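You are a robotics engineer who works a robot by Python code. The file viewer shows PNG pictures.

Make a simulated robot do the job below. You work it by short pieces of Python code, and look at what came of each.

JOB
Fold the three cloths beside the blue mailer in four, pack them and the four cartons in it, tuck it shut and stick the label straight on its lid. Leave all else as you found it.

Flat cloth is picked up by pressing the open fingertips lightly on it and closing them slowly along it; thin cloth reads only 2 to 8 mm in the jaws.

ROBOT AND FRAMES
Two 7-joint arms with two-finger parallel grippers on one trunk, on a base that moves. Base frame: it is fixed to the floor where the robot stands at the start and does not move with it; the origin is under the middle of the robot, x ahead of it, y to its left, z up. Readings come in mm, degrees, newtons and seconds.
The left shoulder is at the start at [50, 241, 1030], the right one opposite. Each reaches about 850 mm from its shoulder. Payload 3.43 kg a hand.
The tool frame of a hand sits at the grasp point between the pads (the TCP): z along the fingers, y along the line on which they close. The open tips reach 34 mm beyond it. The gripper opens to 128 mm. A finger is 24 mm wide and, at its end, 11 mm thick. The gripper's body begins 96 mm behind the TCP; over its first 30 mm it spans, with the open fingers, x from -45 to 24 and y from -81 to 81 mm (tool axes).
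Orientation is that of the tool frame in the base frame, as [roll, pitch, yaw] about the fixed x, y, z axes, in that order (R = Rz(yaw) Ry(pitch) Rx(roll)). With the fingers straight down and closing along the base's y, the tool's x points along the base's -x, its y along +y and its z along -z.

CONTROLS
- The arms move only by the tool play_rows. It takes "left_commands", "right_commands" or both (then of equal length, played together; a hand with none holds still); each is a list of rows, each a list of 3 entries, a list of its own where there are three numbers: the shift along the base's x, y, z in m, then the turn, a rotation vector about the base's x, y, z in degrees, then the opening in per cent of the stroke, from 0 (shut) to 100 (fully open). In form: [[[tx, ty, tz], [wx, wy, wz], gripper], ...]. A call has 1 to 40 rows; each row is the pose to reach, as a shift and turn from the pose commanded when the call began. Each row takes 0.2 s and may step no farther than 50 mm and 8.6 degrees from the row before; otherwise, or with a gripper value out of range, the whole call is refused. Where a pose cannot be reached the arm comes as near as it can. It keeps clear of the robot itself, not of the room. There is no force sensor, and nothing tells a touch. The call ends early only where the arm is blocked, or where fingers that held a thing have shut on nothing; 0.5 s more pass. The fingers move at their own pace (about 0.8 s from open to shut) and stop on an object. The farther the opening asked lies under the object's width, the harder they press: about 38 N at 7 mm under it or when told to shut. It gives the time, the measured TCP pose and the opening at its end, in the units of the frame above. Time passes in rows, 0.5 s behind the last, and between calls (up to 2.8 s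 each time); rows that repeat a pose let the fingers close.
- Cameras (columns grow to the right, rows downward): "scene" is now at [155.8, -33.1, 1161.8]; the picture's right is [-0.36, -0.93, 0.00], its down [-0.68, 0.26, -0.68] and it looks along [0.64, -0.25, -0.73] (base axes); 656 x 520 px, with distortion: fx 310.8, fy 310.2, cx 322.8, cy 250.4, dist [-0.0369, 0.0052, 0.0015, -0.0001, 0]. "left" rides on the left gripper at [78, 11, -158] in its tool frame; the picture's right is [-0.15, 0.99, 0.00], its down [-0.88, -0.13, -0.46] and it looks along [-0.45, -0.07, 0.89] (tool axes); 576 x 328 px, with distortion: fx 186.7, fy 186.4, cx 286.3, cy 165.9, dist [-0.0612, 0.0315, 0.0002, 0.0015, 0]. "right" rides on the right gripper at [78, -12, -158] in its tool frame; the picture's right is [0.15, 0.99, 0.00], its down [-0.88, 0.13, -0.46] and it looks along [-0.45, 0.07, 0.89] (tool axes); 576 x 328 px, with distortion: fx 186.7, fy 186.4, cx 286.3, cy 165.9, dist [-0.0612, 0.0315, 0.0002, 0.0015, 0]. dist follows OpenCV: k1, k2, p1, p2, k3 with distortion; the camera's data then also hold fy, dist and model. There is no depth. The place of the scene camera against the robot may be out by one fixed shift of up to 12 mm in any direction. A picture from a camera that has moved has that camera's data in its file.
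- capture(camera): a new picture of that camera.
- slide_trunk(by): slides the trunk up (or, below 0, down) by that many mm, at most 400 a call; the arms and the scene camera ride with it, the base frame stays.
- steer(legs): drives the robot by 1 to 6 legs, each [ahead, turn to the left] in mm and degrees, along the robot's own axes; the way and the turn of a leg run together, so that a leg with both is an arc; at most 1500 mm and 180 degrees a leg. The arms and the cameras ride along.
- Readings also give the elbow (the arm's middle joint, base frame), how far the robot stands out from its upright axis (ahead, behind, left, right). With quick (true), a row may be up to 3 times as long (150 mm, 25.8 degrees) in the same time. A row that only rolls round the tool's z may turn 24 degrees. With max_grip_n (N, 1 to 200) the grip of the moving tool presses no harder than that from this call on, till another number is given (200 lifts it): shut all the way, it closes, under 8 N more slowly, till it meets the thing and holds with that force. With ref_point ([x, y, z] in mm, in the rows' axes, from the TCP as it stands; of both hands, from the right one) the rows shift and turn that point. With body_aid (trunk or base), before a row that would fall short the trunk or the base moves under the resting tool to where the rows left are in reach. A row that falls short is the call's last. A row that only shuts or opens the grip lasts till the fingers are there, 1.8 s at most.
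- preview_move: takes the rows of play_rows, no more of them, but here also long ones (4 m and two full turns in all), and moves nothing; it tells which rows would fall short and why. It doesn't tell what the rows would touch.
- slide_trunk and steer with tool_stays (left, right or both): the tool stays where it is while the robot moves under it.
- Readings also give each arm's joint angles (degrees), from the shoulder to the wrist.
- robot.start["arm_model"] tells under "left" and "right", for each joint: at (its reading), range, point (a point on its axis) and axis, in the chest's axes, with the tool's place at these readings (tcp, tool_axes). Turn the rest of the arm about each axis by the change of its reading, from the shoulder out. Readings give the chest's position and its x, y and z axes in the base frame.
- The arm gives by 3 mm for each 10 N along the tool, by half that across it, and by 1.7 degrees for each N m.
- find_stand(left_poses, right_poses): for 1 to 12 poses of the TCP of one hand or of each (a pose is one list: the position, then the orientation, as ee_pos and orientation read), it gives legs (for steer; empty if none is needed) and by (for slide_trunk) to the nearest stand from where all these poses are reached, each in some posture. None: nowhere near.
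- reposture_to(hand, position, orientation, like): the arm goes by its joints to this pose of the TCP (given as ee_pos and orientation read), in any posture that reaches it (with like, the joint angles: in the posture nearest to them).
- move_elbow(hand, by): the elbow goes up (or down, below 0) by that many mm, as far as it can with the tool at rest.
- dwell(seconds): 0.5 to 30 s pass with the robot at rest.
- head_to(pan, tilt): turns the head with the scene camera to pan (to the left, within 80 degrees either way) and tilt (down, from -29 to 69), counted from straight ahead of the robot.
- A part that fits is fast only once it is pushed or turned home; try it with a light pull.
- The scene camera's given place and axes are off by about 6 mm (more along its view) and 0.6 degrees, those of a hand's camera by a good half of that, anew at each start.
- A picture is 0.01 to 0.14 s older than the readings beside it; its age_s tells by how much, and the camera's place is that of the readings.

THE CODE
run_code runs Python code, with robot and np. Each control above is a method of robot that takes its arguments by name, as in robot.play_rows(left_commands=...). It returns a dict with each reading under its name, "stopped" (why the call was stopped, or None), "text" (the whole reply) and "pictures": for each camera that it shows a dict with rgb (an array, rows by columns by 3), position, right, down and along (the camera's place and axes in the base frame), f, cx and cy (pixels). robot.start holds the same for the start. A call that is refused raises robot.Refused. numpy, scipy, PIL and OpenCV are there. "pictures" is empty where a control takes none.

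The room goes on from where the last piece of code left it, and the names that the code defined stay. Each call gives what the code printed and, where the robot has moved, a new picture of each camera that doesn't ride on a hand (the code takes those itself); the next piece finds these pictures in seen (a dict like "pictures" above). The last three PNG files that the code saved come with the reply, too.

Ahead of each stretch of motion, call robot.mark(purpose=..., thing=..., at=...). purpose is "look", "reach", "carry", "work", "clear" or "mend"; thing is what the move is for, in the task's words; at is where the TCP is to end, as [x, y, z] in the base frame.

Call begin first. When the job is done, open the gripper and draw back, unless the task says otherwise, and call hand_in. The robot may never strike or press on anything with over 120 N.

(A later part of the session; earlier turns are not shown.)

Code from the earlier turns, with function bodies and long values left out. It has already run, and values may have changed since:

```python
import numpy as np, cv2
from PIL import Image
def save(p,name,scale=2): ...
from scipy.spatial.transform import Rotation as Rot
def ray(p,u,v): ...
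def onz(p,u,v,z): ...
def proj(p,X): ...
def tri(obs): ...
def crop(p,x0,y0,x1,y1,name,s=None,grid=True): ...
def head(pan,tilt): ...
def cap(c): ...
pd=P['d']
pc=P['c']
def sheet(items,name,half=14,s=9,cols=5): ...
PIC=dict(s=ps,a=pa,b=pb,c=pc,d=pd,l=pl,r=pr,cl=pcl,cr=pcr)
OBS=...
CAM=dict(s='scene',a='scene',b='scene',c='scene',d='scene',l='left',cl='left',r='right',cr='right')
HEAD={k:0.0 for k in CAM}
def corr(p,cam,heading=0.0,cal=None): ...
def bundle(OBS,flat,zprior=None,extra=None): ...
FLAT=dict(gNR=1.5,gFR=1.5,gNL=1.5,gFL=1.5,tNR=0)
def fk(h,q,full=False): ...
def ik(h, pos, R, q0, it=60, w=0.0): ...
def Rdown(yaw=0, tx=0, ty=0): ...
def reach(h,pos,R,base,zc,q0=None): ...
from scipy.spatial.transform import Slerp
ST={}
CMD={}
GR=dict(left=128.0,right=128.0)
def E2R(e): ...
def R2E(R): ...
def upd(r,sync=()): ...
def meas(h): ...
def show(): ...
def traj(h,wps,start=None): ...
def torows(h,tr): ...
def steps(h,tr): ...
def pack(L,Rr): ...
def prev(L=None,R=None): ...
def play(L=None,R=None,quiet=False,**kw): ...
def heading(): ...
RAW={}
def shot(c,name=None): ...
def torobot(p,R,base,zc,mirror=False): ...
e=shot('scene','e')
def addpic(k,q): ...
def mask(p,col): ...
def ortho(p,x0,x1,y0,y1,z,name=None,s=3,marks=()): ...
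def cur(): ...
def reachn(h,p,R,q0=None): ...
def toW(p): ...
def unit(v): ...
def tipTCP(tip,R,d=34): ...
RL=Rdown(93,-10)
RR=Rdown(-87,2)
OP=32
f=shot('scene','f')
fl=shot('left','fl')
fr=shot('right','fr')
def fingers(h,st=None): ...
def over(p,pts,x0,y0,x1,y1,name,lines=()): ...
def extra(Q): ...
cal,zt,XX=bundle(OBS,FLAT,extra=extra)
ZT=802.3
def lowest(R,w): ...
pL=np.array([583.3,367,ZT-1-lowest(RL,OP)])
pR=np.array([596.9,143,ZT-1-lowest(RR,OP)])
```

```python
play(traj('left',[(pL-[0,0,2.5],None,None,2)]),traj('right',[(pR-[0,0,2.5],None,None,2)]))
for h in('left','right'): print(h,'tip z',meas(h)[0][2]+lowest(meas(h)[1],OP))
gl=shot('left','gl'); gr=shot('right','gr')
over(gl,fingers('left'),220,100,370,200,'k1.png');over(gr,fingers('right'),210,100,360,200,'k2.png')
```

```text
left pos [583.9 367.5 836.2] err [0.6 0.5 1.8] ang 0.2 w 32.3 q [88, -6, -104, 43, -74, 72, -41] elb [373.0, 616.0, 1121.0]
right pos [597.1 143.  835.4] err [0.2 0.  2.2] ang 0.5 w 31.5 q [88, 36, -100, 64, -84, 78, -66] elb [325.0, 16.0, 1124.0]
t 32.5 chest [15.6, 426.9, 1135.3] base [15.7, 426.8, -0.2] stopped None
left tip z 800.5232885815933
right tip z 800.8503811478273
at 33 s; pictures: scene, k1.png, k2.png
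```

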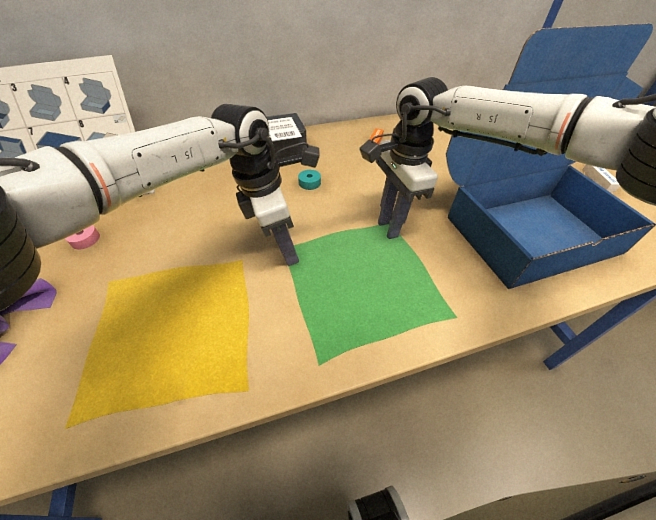

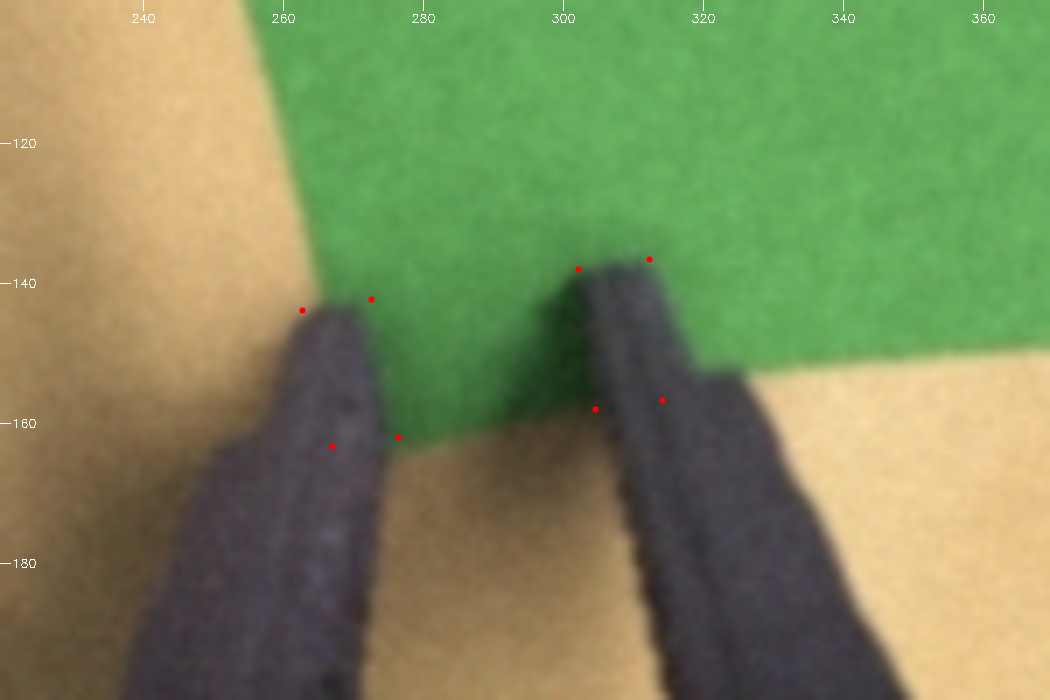

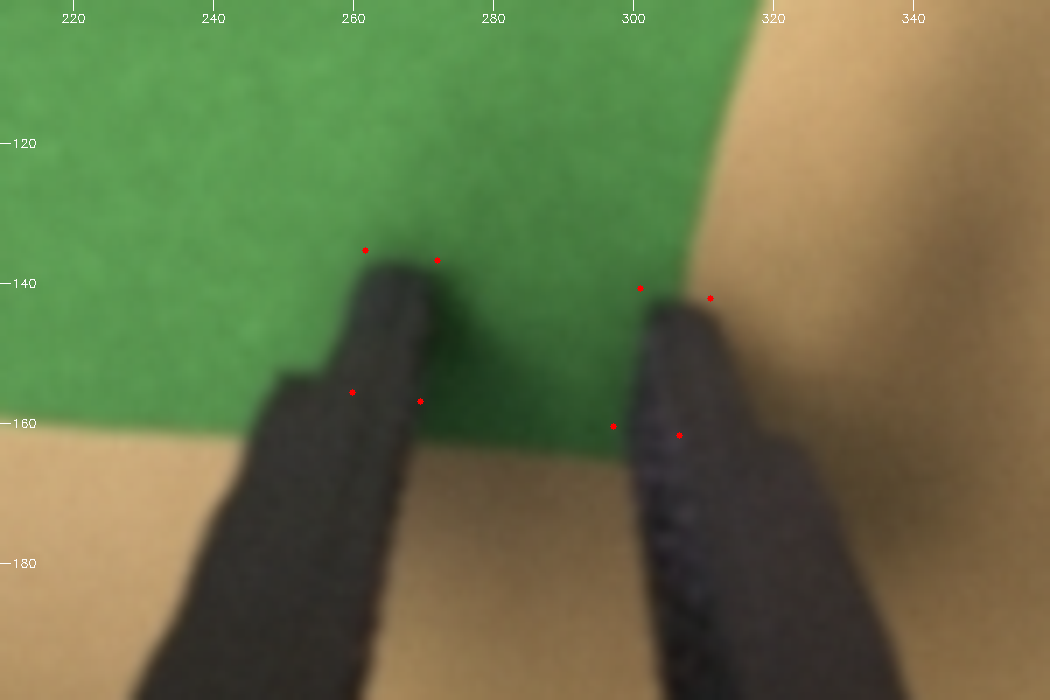

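```python
ZT=800.0
robot.mark(purpose='work',thing='the green cloth',at=[585,144,870])
dx=unit(XX['gNR']-XX['gFR']+XX['gNL']-XX['gFL']); print(dx)
L=traj('left',[(None,None,0,8),(None,None,0,3)]); R=traj('right',[(None,None,0,8),(None,None,0,3)])
play(L,R)
gl=shot('left','gl'); gr=shot('right','gr'); g=shot('scene','g')
crop(gl,190,70,400,210,'k1.png');crop(gr,180,70,390,210,'k2.png');crop(g,250,170,480,380,'k3.png')
```

```text
[-9.98791431e-01 -4.91494423e-02 -9.97072731e-05]
left pos [582.8 367.  836. ] err [-0.5  0.   1.6] ang 0.4 w 1.9 q [88, -5, -104, 44, -74, 71, -40] elb [374.0, 618.0, 1122.0]
right pos [597.  142.9 835.4] err [ 0.1 -0.1  2.2] ang 0.4 w 1.9 q [88, 36, -100, 64, -84, 79, -66] elb [325.0, 17.0, 1123.0]
t 36.5 chest [15.4, 427.0, 1135.2] base [15.7, 426.8, -0.2] stopped None
at 37 s; pictures: scene, k1.png, k2.png, k3.png
```

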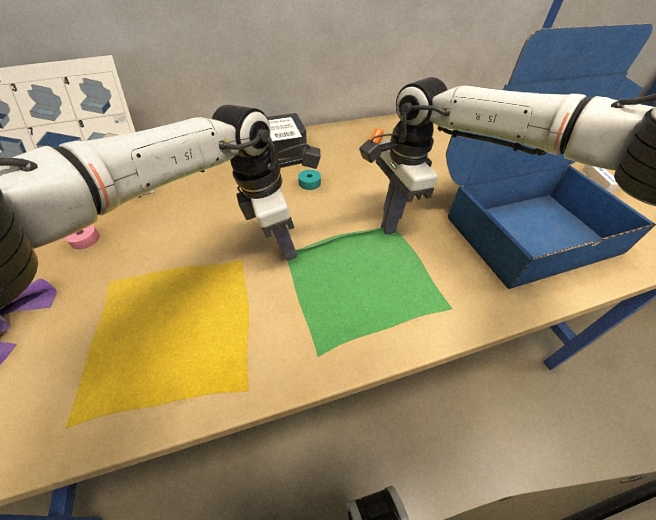

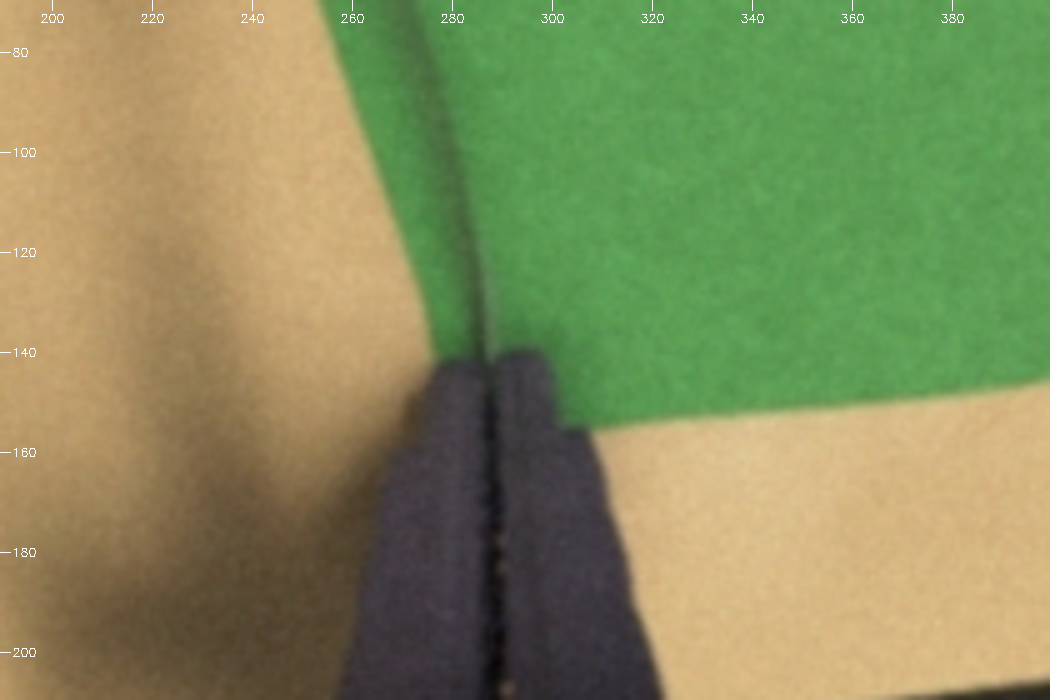

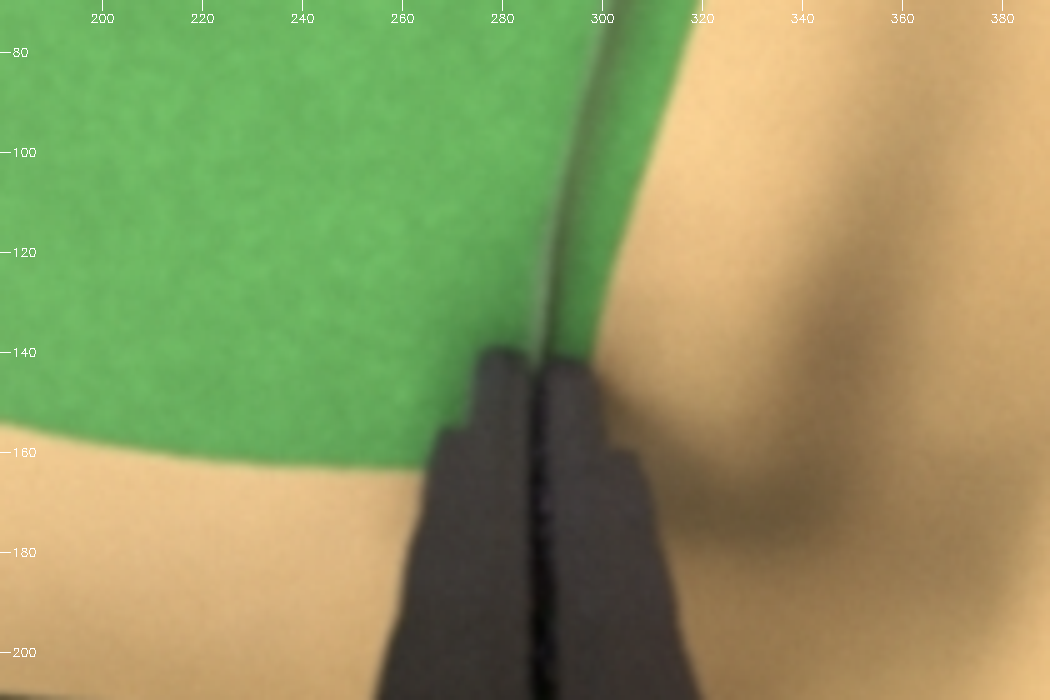

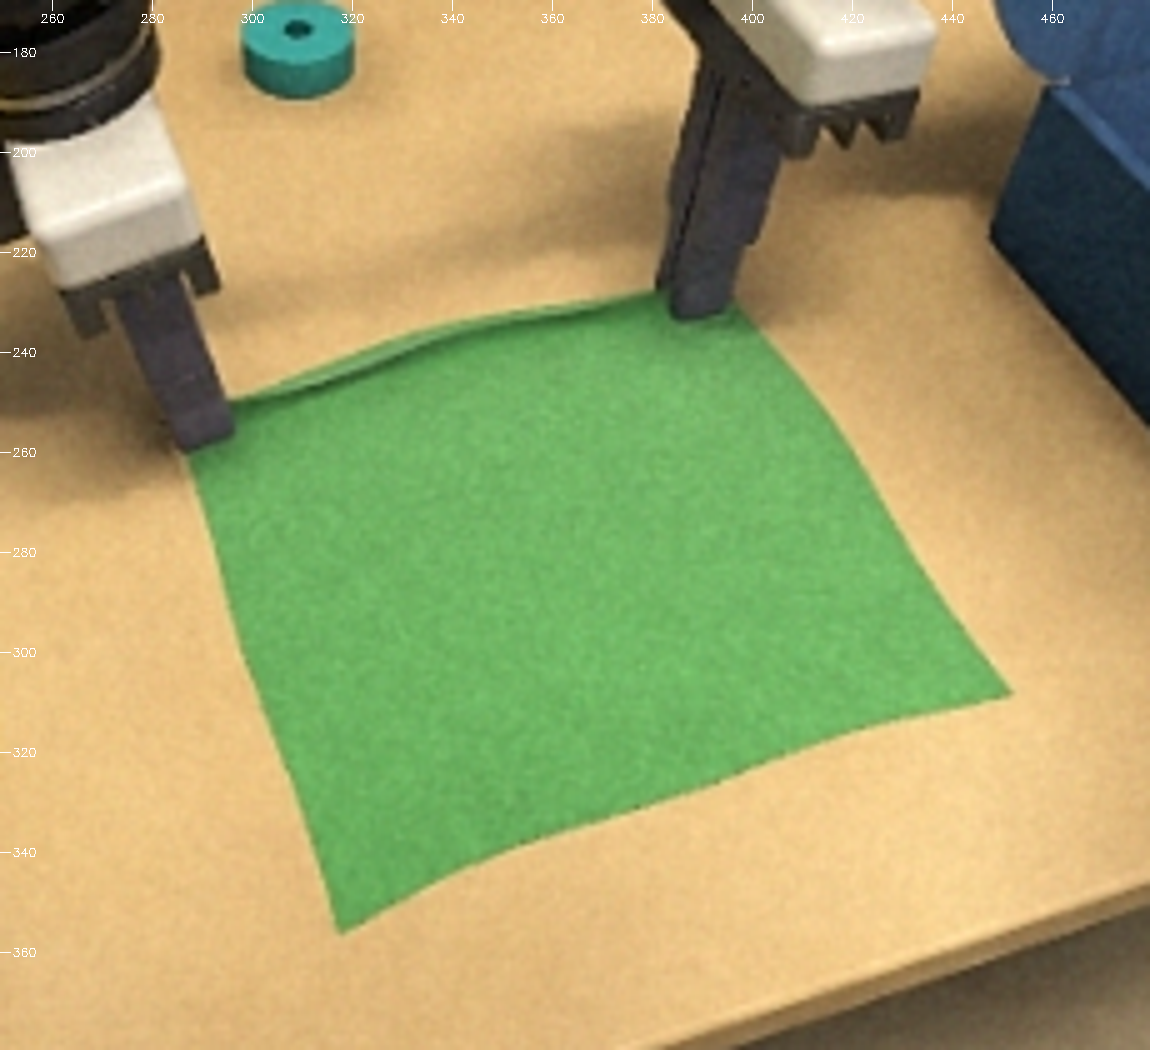

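```python
def tip(h): return CMD[h][0]+34*CMD[h][1][:,2]
def foldpath(h,end,peak,tilt,n,hend=10,R1=None):
    """tip from where it is to end (xy), over an arc; the tool turns by tilt so that the fingers point back to the fold"""
    t0=tip(h);R0=CMD[h][1];d=np.r_[np.array(end[:2])-t0[:2],0];ax=unit(np.cross([0,0,1],d))
    Rend=Rot.from_rotvec(ax*np.radians(tilt)).as_matrix()@R0 if R1 is None else R1
    sl=Slerp([0,1],Rot.from_matrix([R0,Rend]))
    out=[]
    for k in range(1,n+1):
        u=k/n; u=0.55*u+0.45*(0.5-0.5*np.cos(np.pi*u))
        s=0.6*u+0.4*(0.5-0.5*np.cos(np.pi*u))
        z=t0[2]+(ZT+hend-t0[2])*u+peak*np.sin(np.pi*u)
        R=sl(min(1,max(0,(u-0.08)/0.85))).as_matrix()
        out.append((tipTCP([*(t0[:2]+d[:2]*s),z],R),R,GR[h]))
    return out
nL=onz(g,317.8,356.5,801);nR=onz(g,452.3,308,801);print(nL,nR,tip('left'),tip('right'))
ux=np.array([np.cos(np.radians(3)),np.sin(np.radians(3)),0]);uy=np.array([-ux[1],ux[0],0])
eL=nL+38*ux-13*uy; eR=nR+38*ux+15*uy; print(eL,eR)
L=foldpath('left',eL,64,40,14,hend=13);R=foldpath('right',eR,64,40,14,hend=12)
print(L[-1][1][:,2]); prev(L,R)
for h,t in(('left',L),('right',R)): print(reachn(h,*t[-1][:2]))
```

```text
[369.32251674 362.46724291 801.        ] [388.77351469 112.89200458 801.        ] [583.3        361.09596196 800.94380132] [596.9        144.18658289 799.23085731]
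[407.95080649 351.47382529 801.        ] [425.93639767 129.86021394 801.        ]
[ 0.63429392 -0.13884184 -0.7605223 ]
rows 14 {'left': (np.float64(21.7), np.float64(4.2)), 'right': (np.float64(21.3), np.float64(4.2))}
every row is in reach
(array([  97.,   -6., -118.,  118., -135.,   82.,   46.]), np.float64(0.0), np.float64(0.0))
(array([  58.,   88.,  -90.,  142., -156.,   51.,  -16.]), np.float64(0.0), np.float64(0.0))
at 37 s; pictures: scene
```

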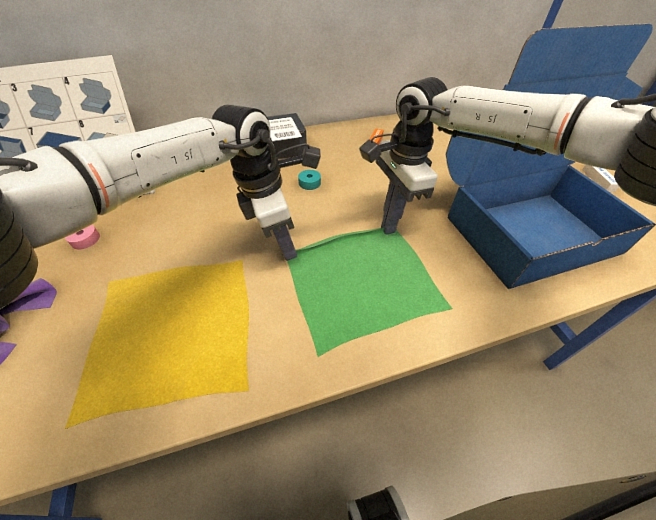

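```python
eL=np.array([407.5,348.7,801]); eR=np.array([425.5,132.7,801])
L=foldpath('left',eL,64,37,14,hend=13);R=foldpath('right',eR,64,37,14,hend=12)
robot.mark(purpose='work',thing='the green cloth',at=L[-1][0].round().tolist())
play(L,R)
gl=shot('left','gl'); gr=shot('right','gr'); g=shot('scene','g')
save(gl,'k1.png');save(gr,'k2.png');crop(g,250,200,490,420,'k3.png')
```

```text
left pos [386.9 353.6 840.4] err [-0.4  0.4  0.4] ang 0.3 w 1.9 q [107, -10, -122, 118, -127, 71, 51] elb [358.0, 594.0, 1213.0]
right pos [405.7 129.9 838.9] err [ 0.6 -0.2 -0.2] ang 0.2 w 1.9 q [82, 86, -111, 142, -150, 54, -18] elb [101.0, -123.0, 1121.0]
t 40.4 chest [16.0, 426.8, 1134.0] base [15.7, 426.8, -0.2] stopped None
at 40 s; pictures: scene, k1.png, k2.png, k3.png
```

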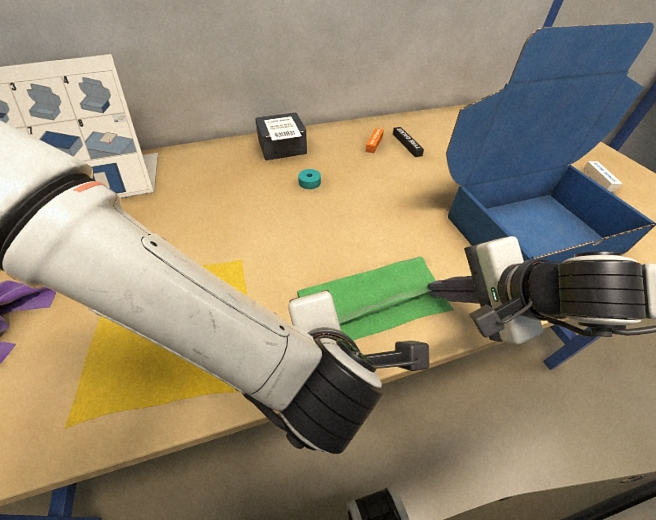

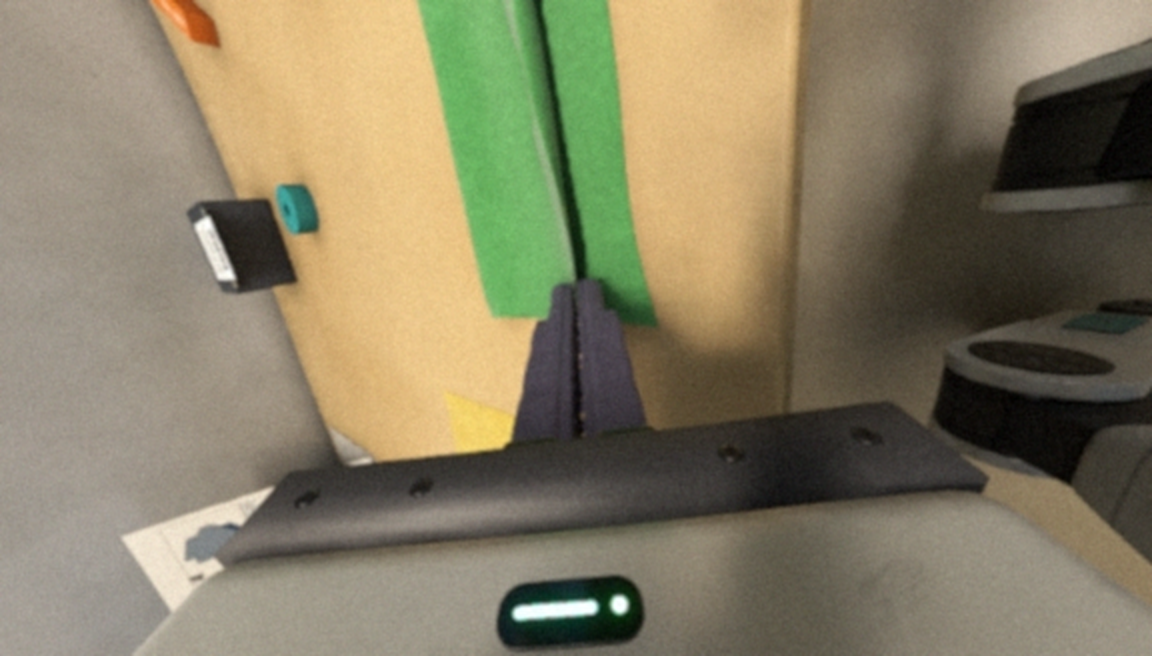

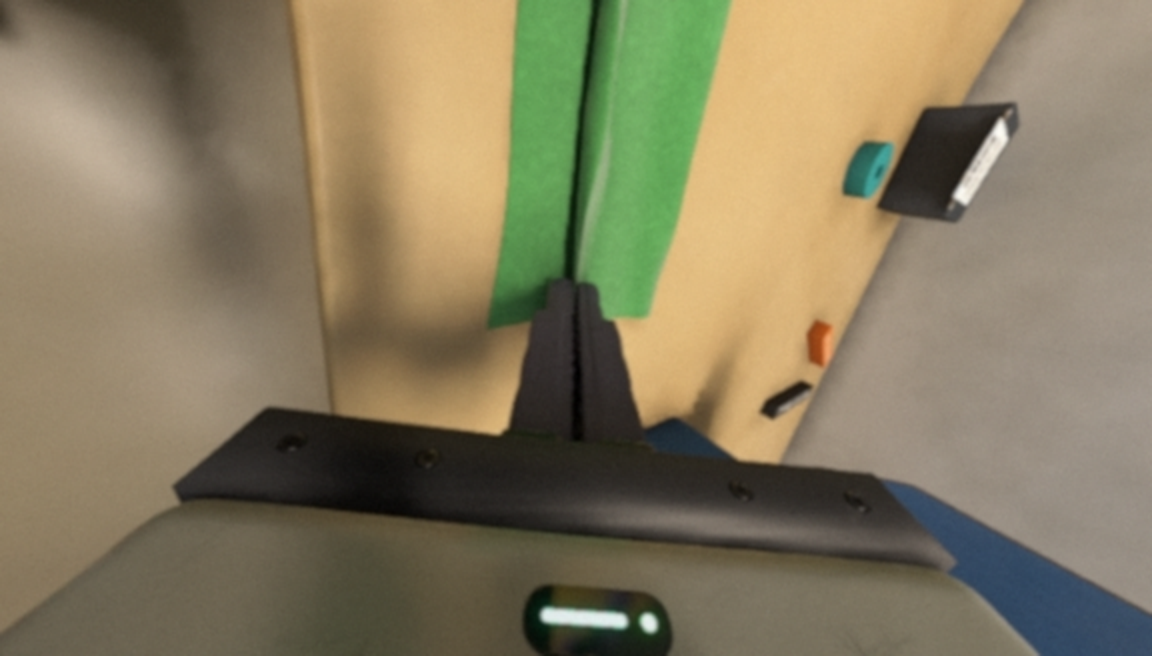

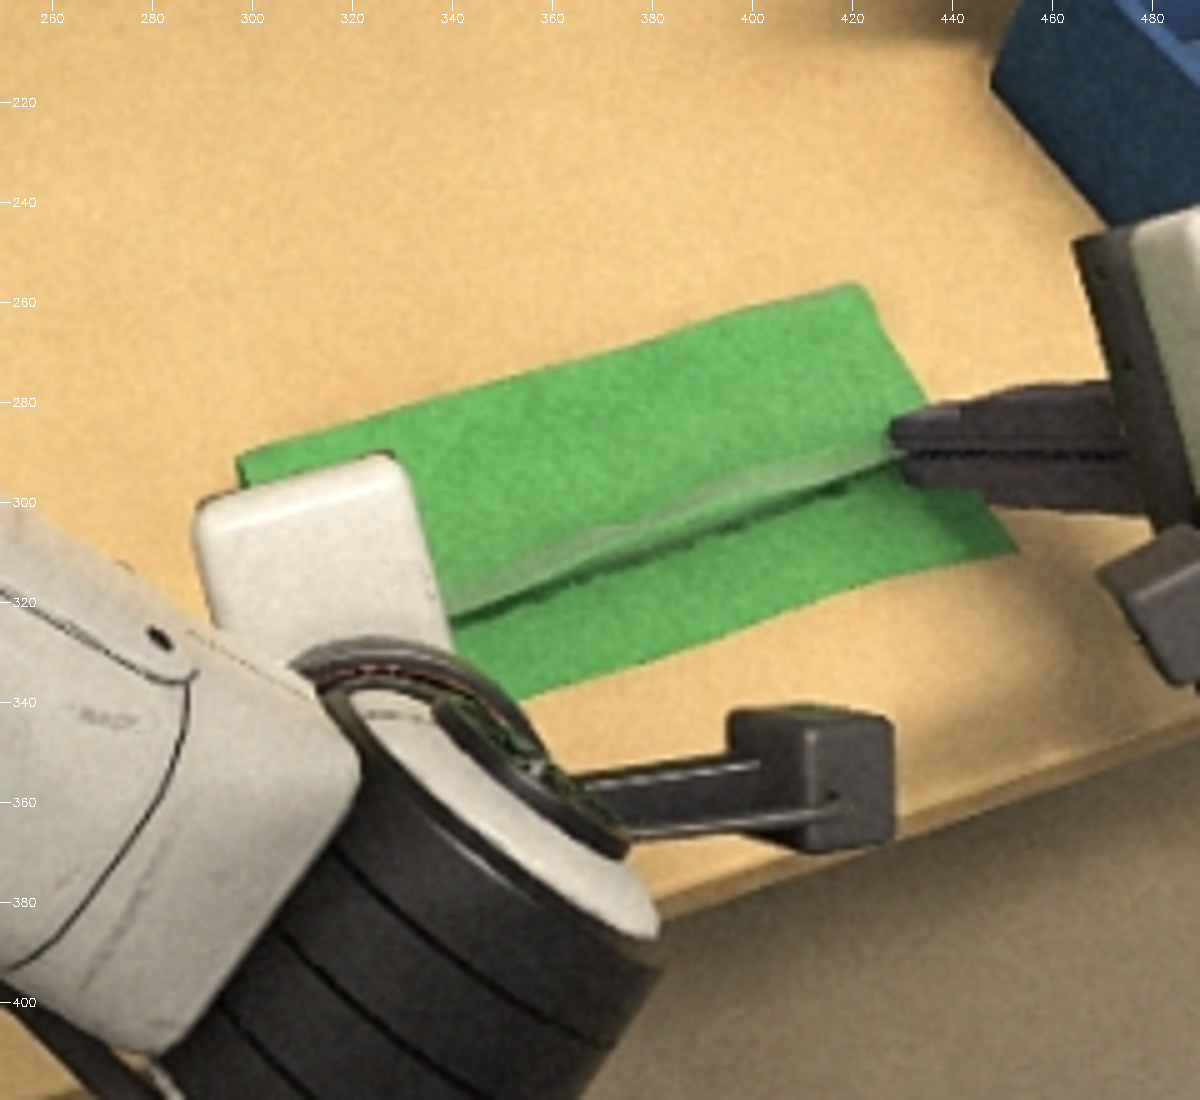

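```python
print(onz(g,297,290,804),onz(g,421,256,804))
robot.mark(purpose='clear',thing='the green cloth',at=(CMD['left'][0]+[-12,0,35]).round().tolist())
def rel(h): 
    p=CMD[h][0]; return traj(h,[(p+[-3,0,5],None,24,3),(p+[-5,0,7],None,24,2),(p+[-12,0,35],None,24,3)])
play(rel('left'),rel('right'))
gl=shot('left','gl'); gr=shot('right','gr'); g=shot('scene','g')
save(gl,'k1.png');save(gr,'k2.png');crop(g,250,200,490,420,'k3.png')
```

```text
[497.16431896 366.16479475 804.        ] [509.76138224 111.61951893 804.        ]
left pos [378.7 353.4 861.4] err [  3.4   0.2 -13.6] ang 0.3 w 23.7 q [110, -9, -118, 120, -124, 72, 50] elb [355.0, 598.0, 1227.0]
right pos [399.1 129.  851.9] err [  6.   -1.1 -22.2] ang 0.2 w 23.7 q [83, 88, -109, 144, -147, 55, -20] elb [89.0, -124.0, 1124.0]
t 42.5 chest [16.0, 426.8, 1134.0] base [15.7, 426.8, -0.2] stopped None
at 43 s; pictures: scene, k1.png, k2.png, k3.png
```

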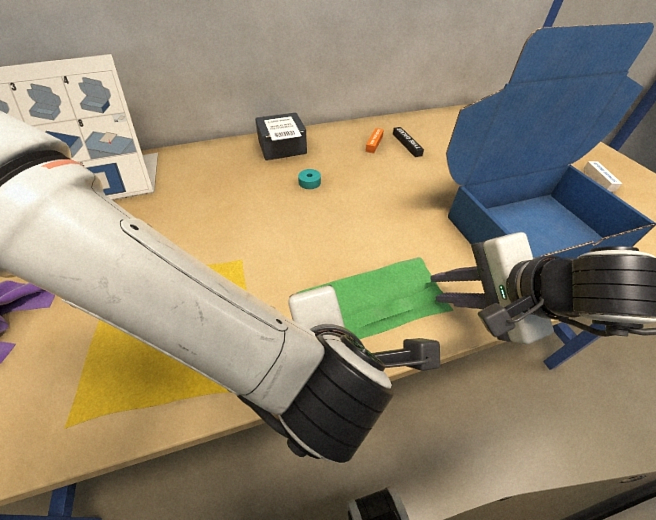

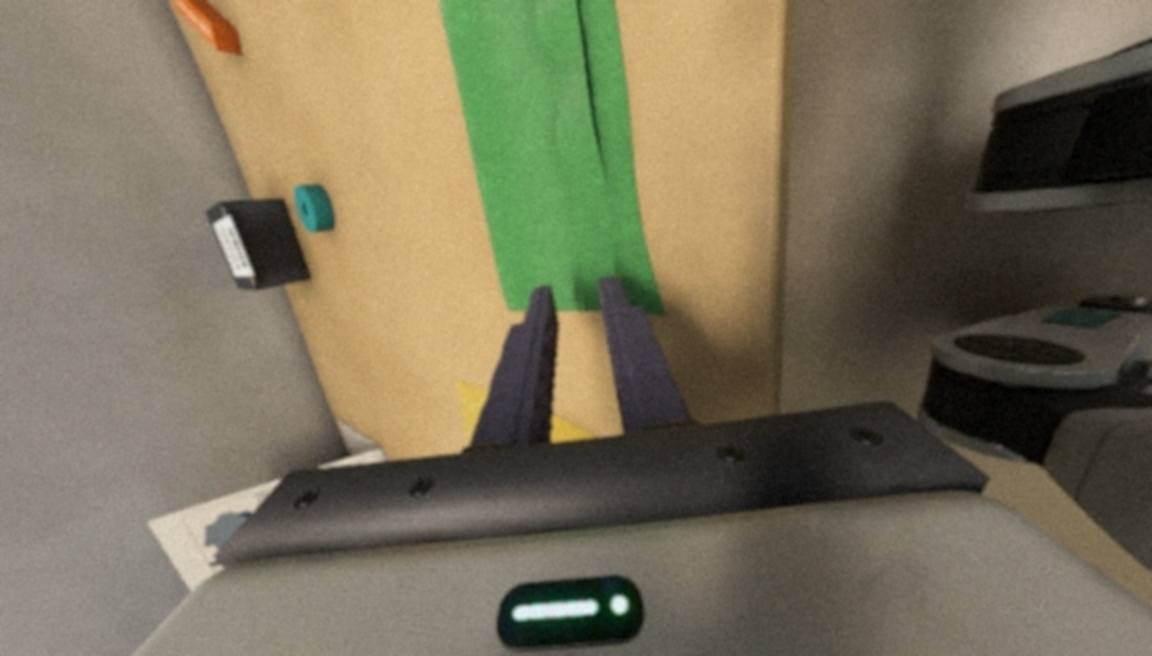

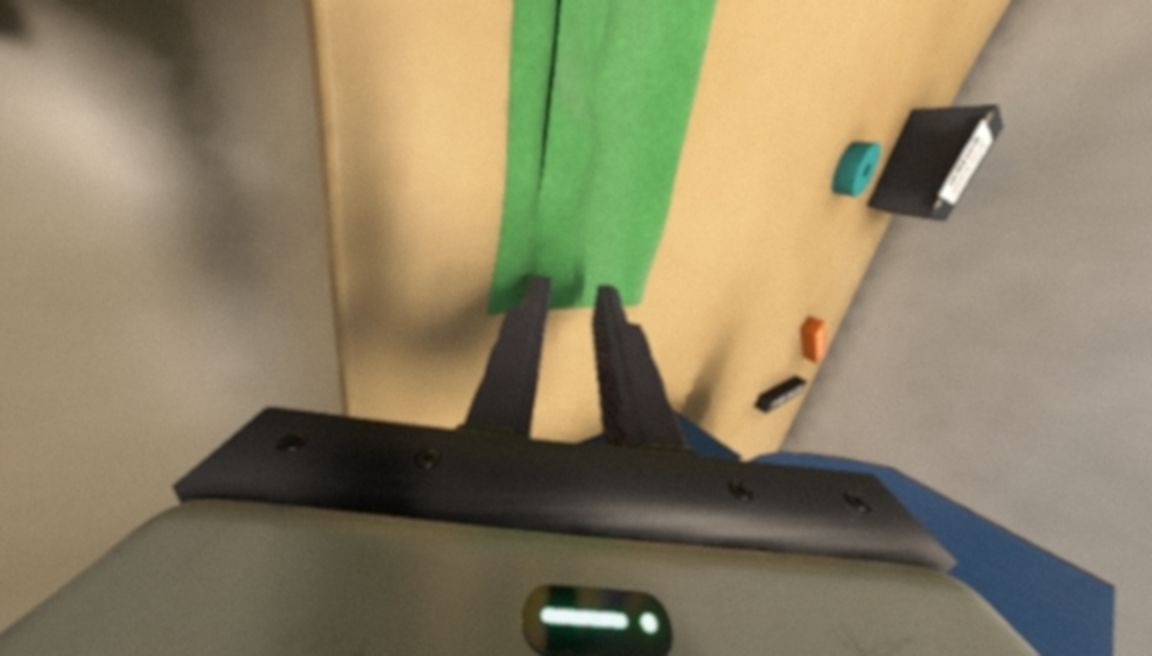

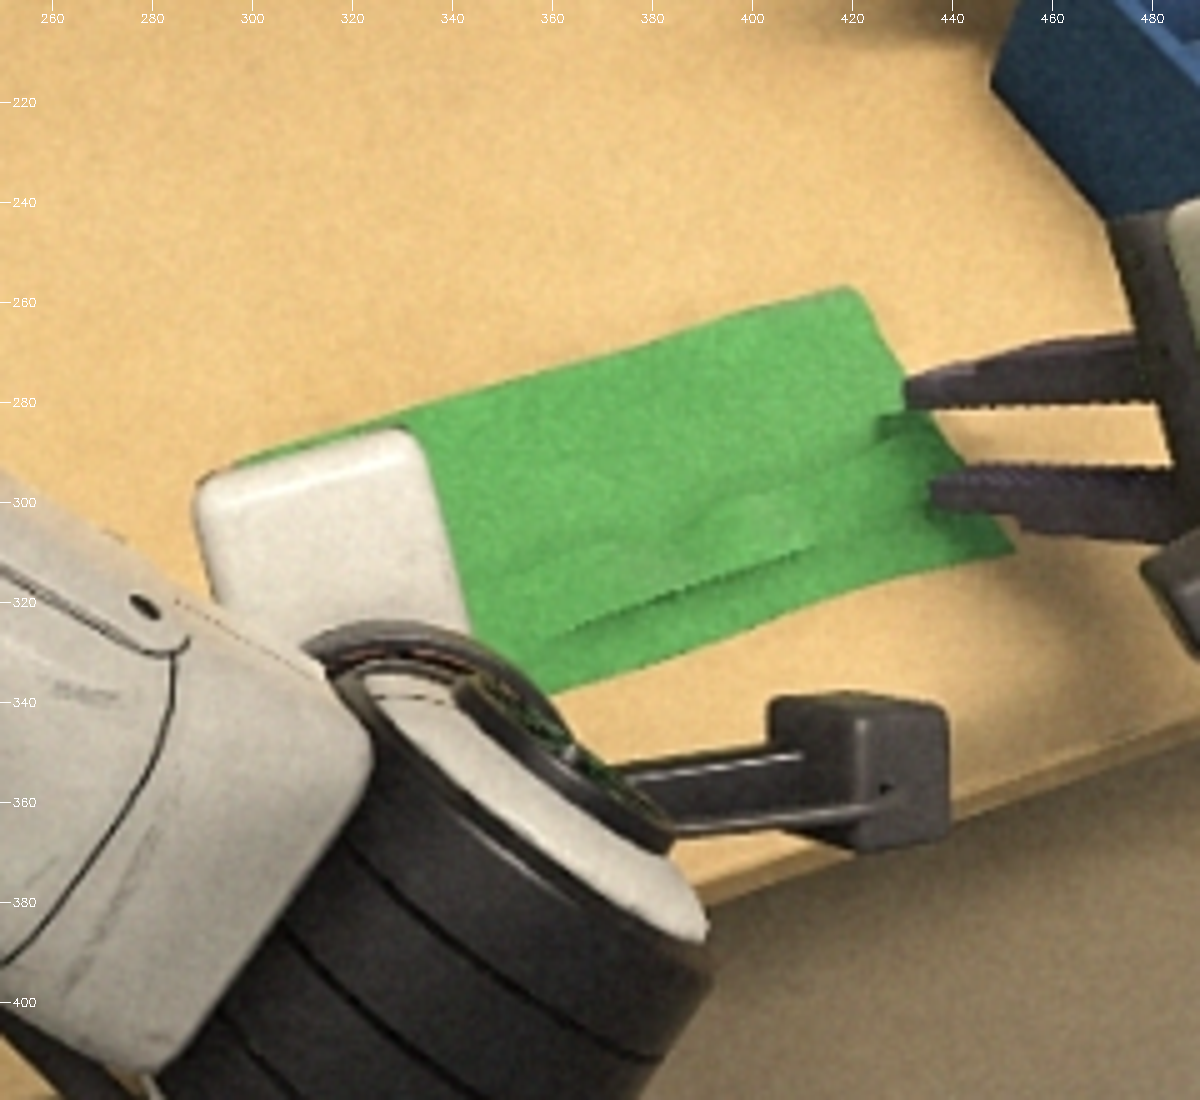

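```python
upd({},sync=('left','right'))
def play(L=None,R=None,quiet=False,**kw):
    trs,n=pack(L,R)
    for h,t in trs.items():
        s=steps(h,t); assert kw.get('quick') or (s[0]<=50 and s[1]<=8.6),(h,s)
    for i in range(0,n,40):
        rows={h+'_commands':torows(h,t[i:i+40]) for h,t in trs.items()}
        if kw.pop('check',True) and 'body_aid' not in kw:
            pv=robot.preview_move(**rows)['text']
            assert pv.startswith('every row is in reach'),pv
        r=robot.play_rows(**rows,**kw)
        upd(r)
        for h,t in trs.items(): e=t[i:i+40][-1];CMD[h]=(e[0],e[1]);GR[h]=e[2]
        extra_=[l for l in r['text'].split('\n') if not l.startswith(('time_s','left_','right_','trunk travel','robot x','stands out','chest','head pan'))]
        if extra_: print('NOTE',extra_)
        if r['stopped']:
            print('STOPPED',r['stopped']); upd(r,sync=list(trs)); break
    if not quiet: show()
    return r
OP=30
RL=Rdown(93,-7); RR=Rdown(-87,3)
tL=np.array([497-8-15,352,ZT+24]); tR=np.array([509-8-15,129,ZT+24])
pL=tipTCP(tL,RL);pR=tipTCP(tR,RR)
robot.mark(purpose='mend',thing='the green cloth',at=pL.round().tolist())
L=traj('left',[((CMD['left'][0]+pL)/2+[0,0,10],Rdown(93,-8,-18),27,3),(pL,RL,OP,3)]);R=traj('right',[((CMD['right'][0]+pR)/2+[0,0,12],Rdown(-87,3,-18),27,3),(pR,RR,OP,3)])
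play(L,R)
gl=shot('left','gl'); gr=shot('right','gr'); g=shot('scene','g')
a=ortho(gl,340,540,90,390,803,s=3);b=ortho(gr,340,540,90,390,803,s=3);Image.fromarray(np.vstack([a,b])).save('k1.png');ortho(g,340,540,90,390,803,'k2.png',s=4)
```

```text
NOTE ["left joints allow a turn about the tool's z of: [160.0, -200.0]", "right joints allow a turn about the tool's z of: [220.0, -120.0]"]
left pos [473.5 356.1 858. ] err [-0.5 -0.   0.3] ang 0.3 w 29.8 q [98, 2, -109, 79, -76, 67, -13] elb [375.0, 657.0, 1173.0]
right pos [486.  128.1 858.1] err [0.  0.9 0.1] ang 0.2 w 30.7 q [94, 57, -103, 98, -87, 78, -52] elb [249.0, -64.0, 1143.0]
t 44.4 chest [16.2, 426.8, 1135.2] base [15.7, 426.8, -0.2] stopped None
at 44 s; pictures: scene, k1.png, k2.png
```

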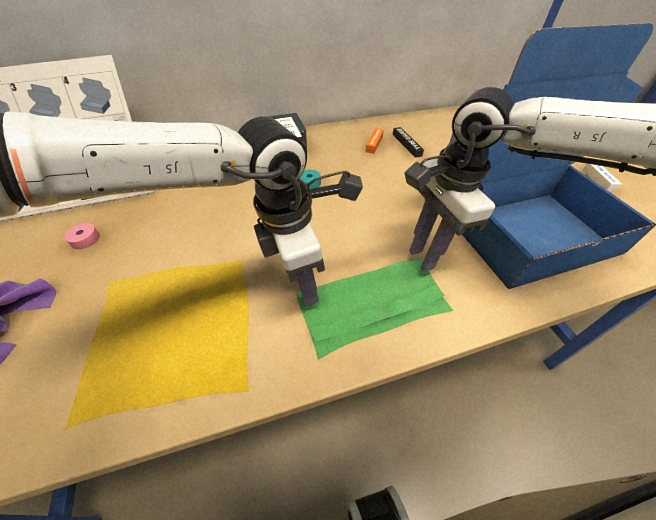

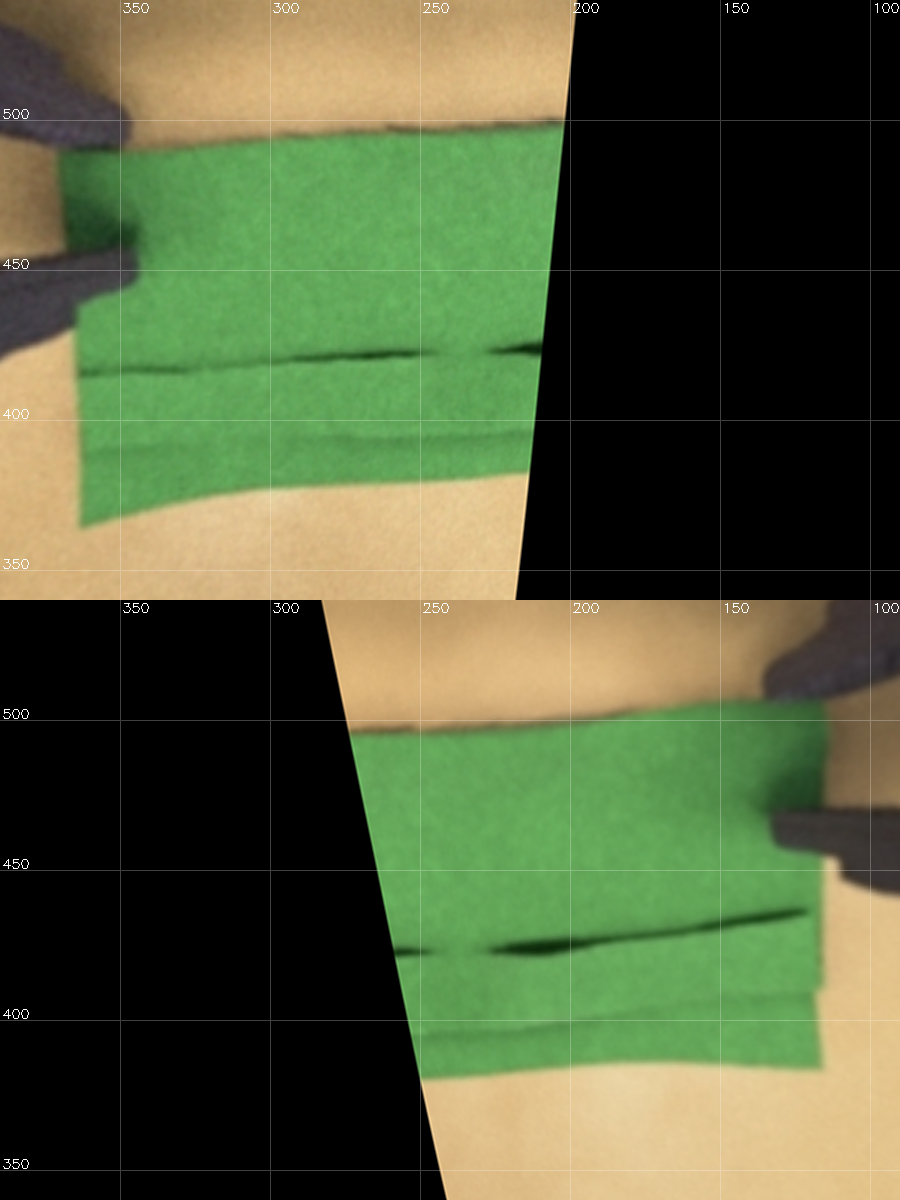

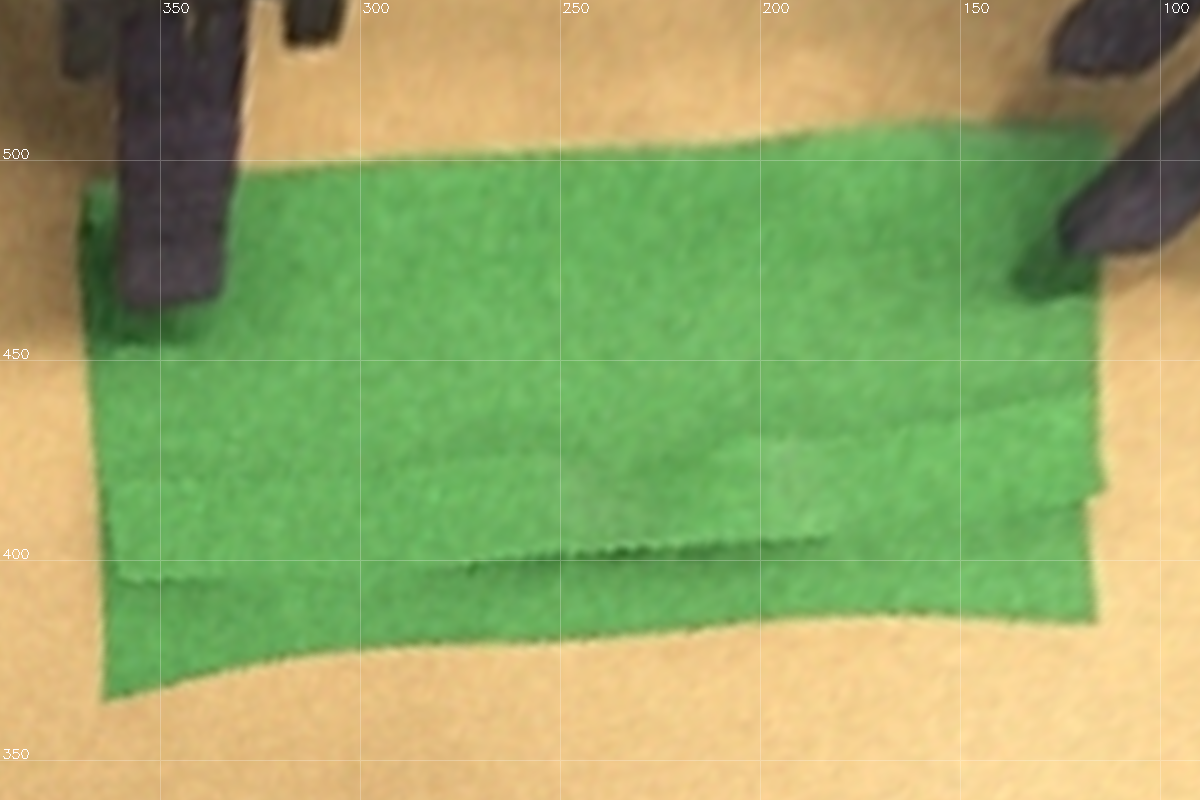

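```python
def pinch(spec,ztip,op,nclose=7,**kw):
    """spec: {hand:(tip xy, R)}; come down from the hover, press lightly, close slowly"""
    T={}
    for h,(xy,R) in spec.items():
        p=tipTCP([xy[0],xy[1],0],R); p[2]=ztip-lowest(R,op)
        T[h]=traj(h,[(p+[0,0,7],R,op,2),(p,R,op,2),(p,R,op,1),(p,R,0,nclose),(p,R,0,2)])
    return play(T.get('left'),T.get('right'),**kw)
RL=Rdown(94,-7); RR=Rdown(-86,3)
pinch({'left':((467,355),RL),'right':((483,130),RR)},799.6,30)
gl=shot('left','gl'); gr=shot('right','gr'); g=shot('scene','g')
crop(gl,190,0,450,200,'k1.png');crop(gr,130,0,390,200,'k2.png');crop(g,270,220,480,380,'k3.png')
```

```text
NOTE ["left joints allow a turn about the tool's z of: [160.0, -200.0]", "right joints allow a turn about the tool's z of: [220.0, -120.0]"]
left pos [466.1 359.2 836.1] err [-0.9  0.1  1.2] ang 0.4 w 2.9 q [96, 2, -111, 81, -78, 64, -11] elb [376.0, 659.0, 1164.0]
right pos [483.2 129.5 835.8] err [0.2 1.3 1.6] ang 0.3 w 1.9 q [91, 56, -103, 98, -89, 76, -53] elb [252.0, -62.0, 1135.0]
t 49.1 chest [15.5, 427.0, 1135.3] base [15.7, 426.8, -0.2] stopped None
at 49 s; pictures: scene, k1.png, k2.png, k3.png
```

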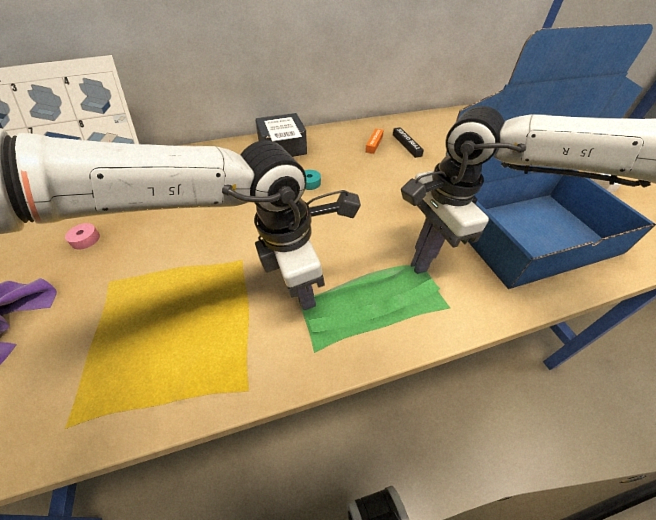

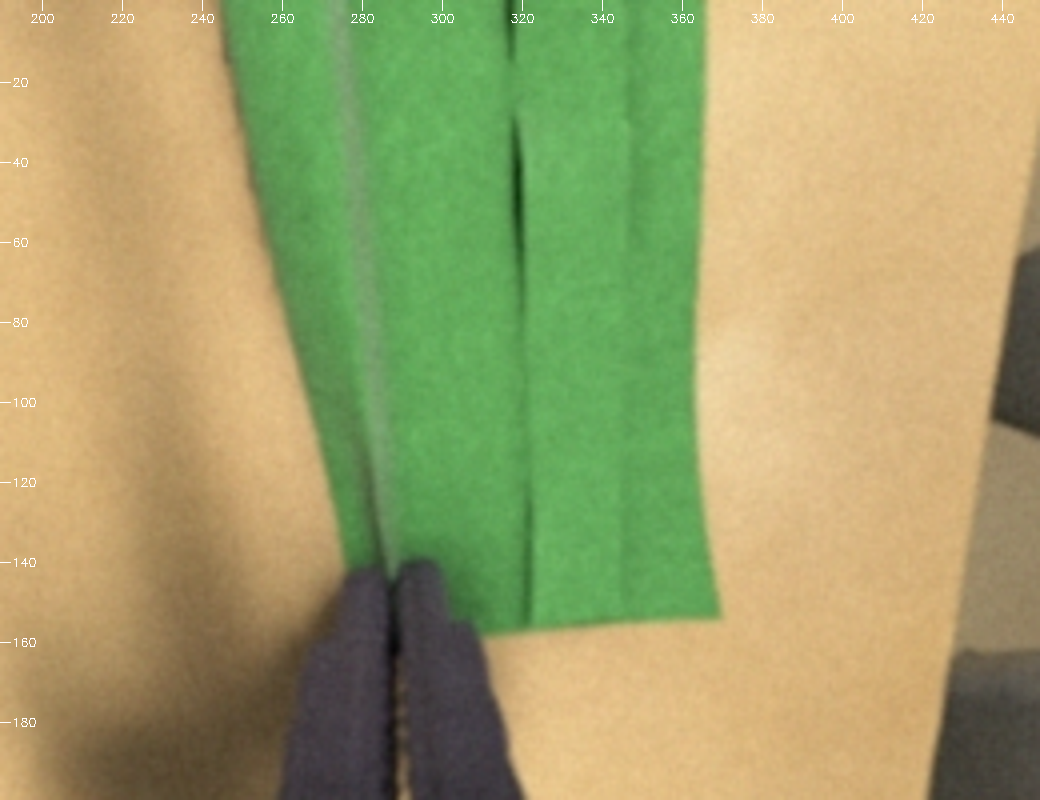

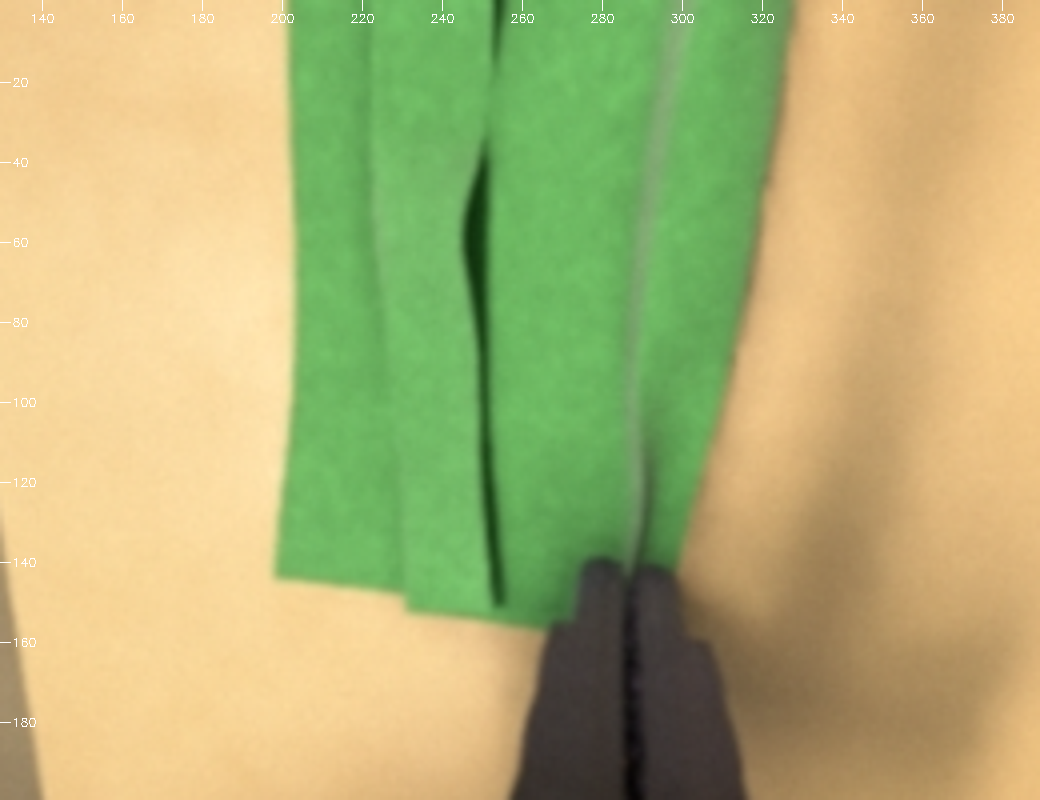

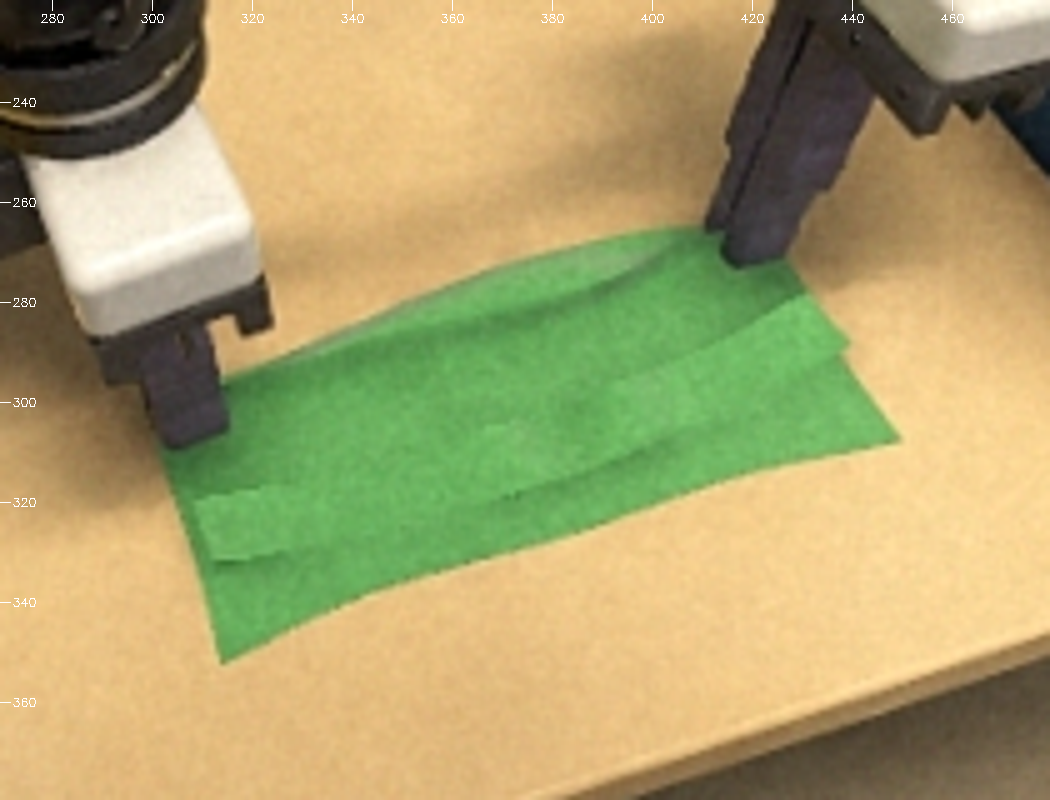

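```python
a=ortho(gl,340,540,90,390,803,s=3);b=ortho(gr,340,540,90,390,803,s=3);Image.fromarray(np.vstack([a,b])).save('k1.png');ortho(g,340,540,90,390,803,'k2.png',s=4)
```

```text
at 49 s; pictures: k1.png, k2.png
```

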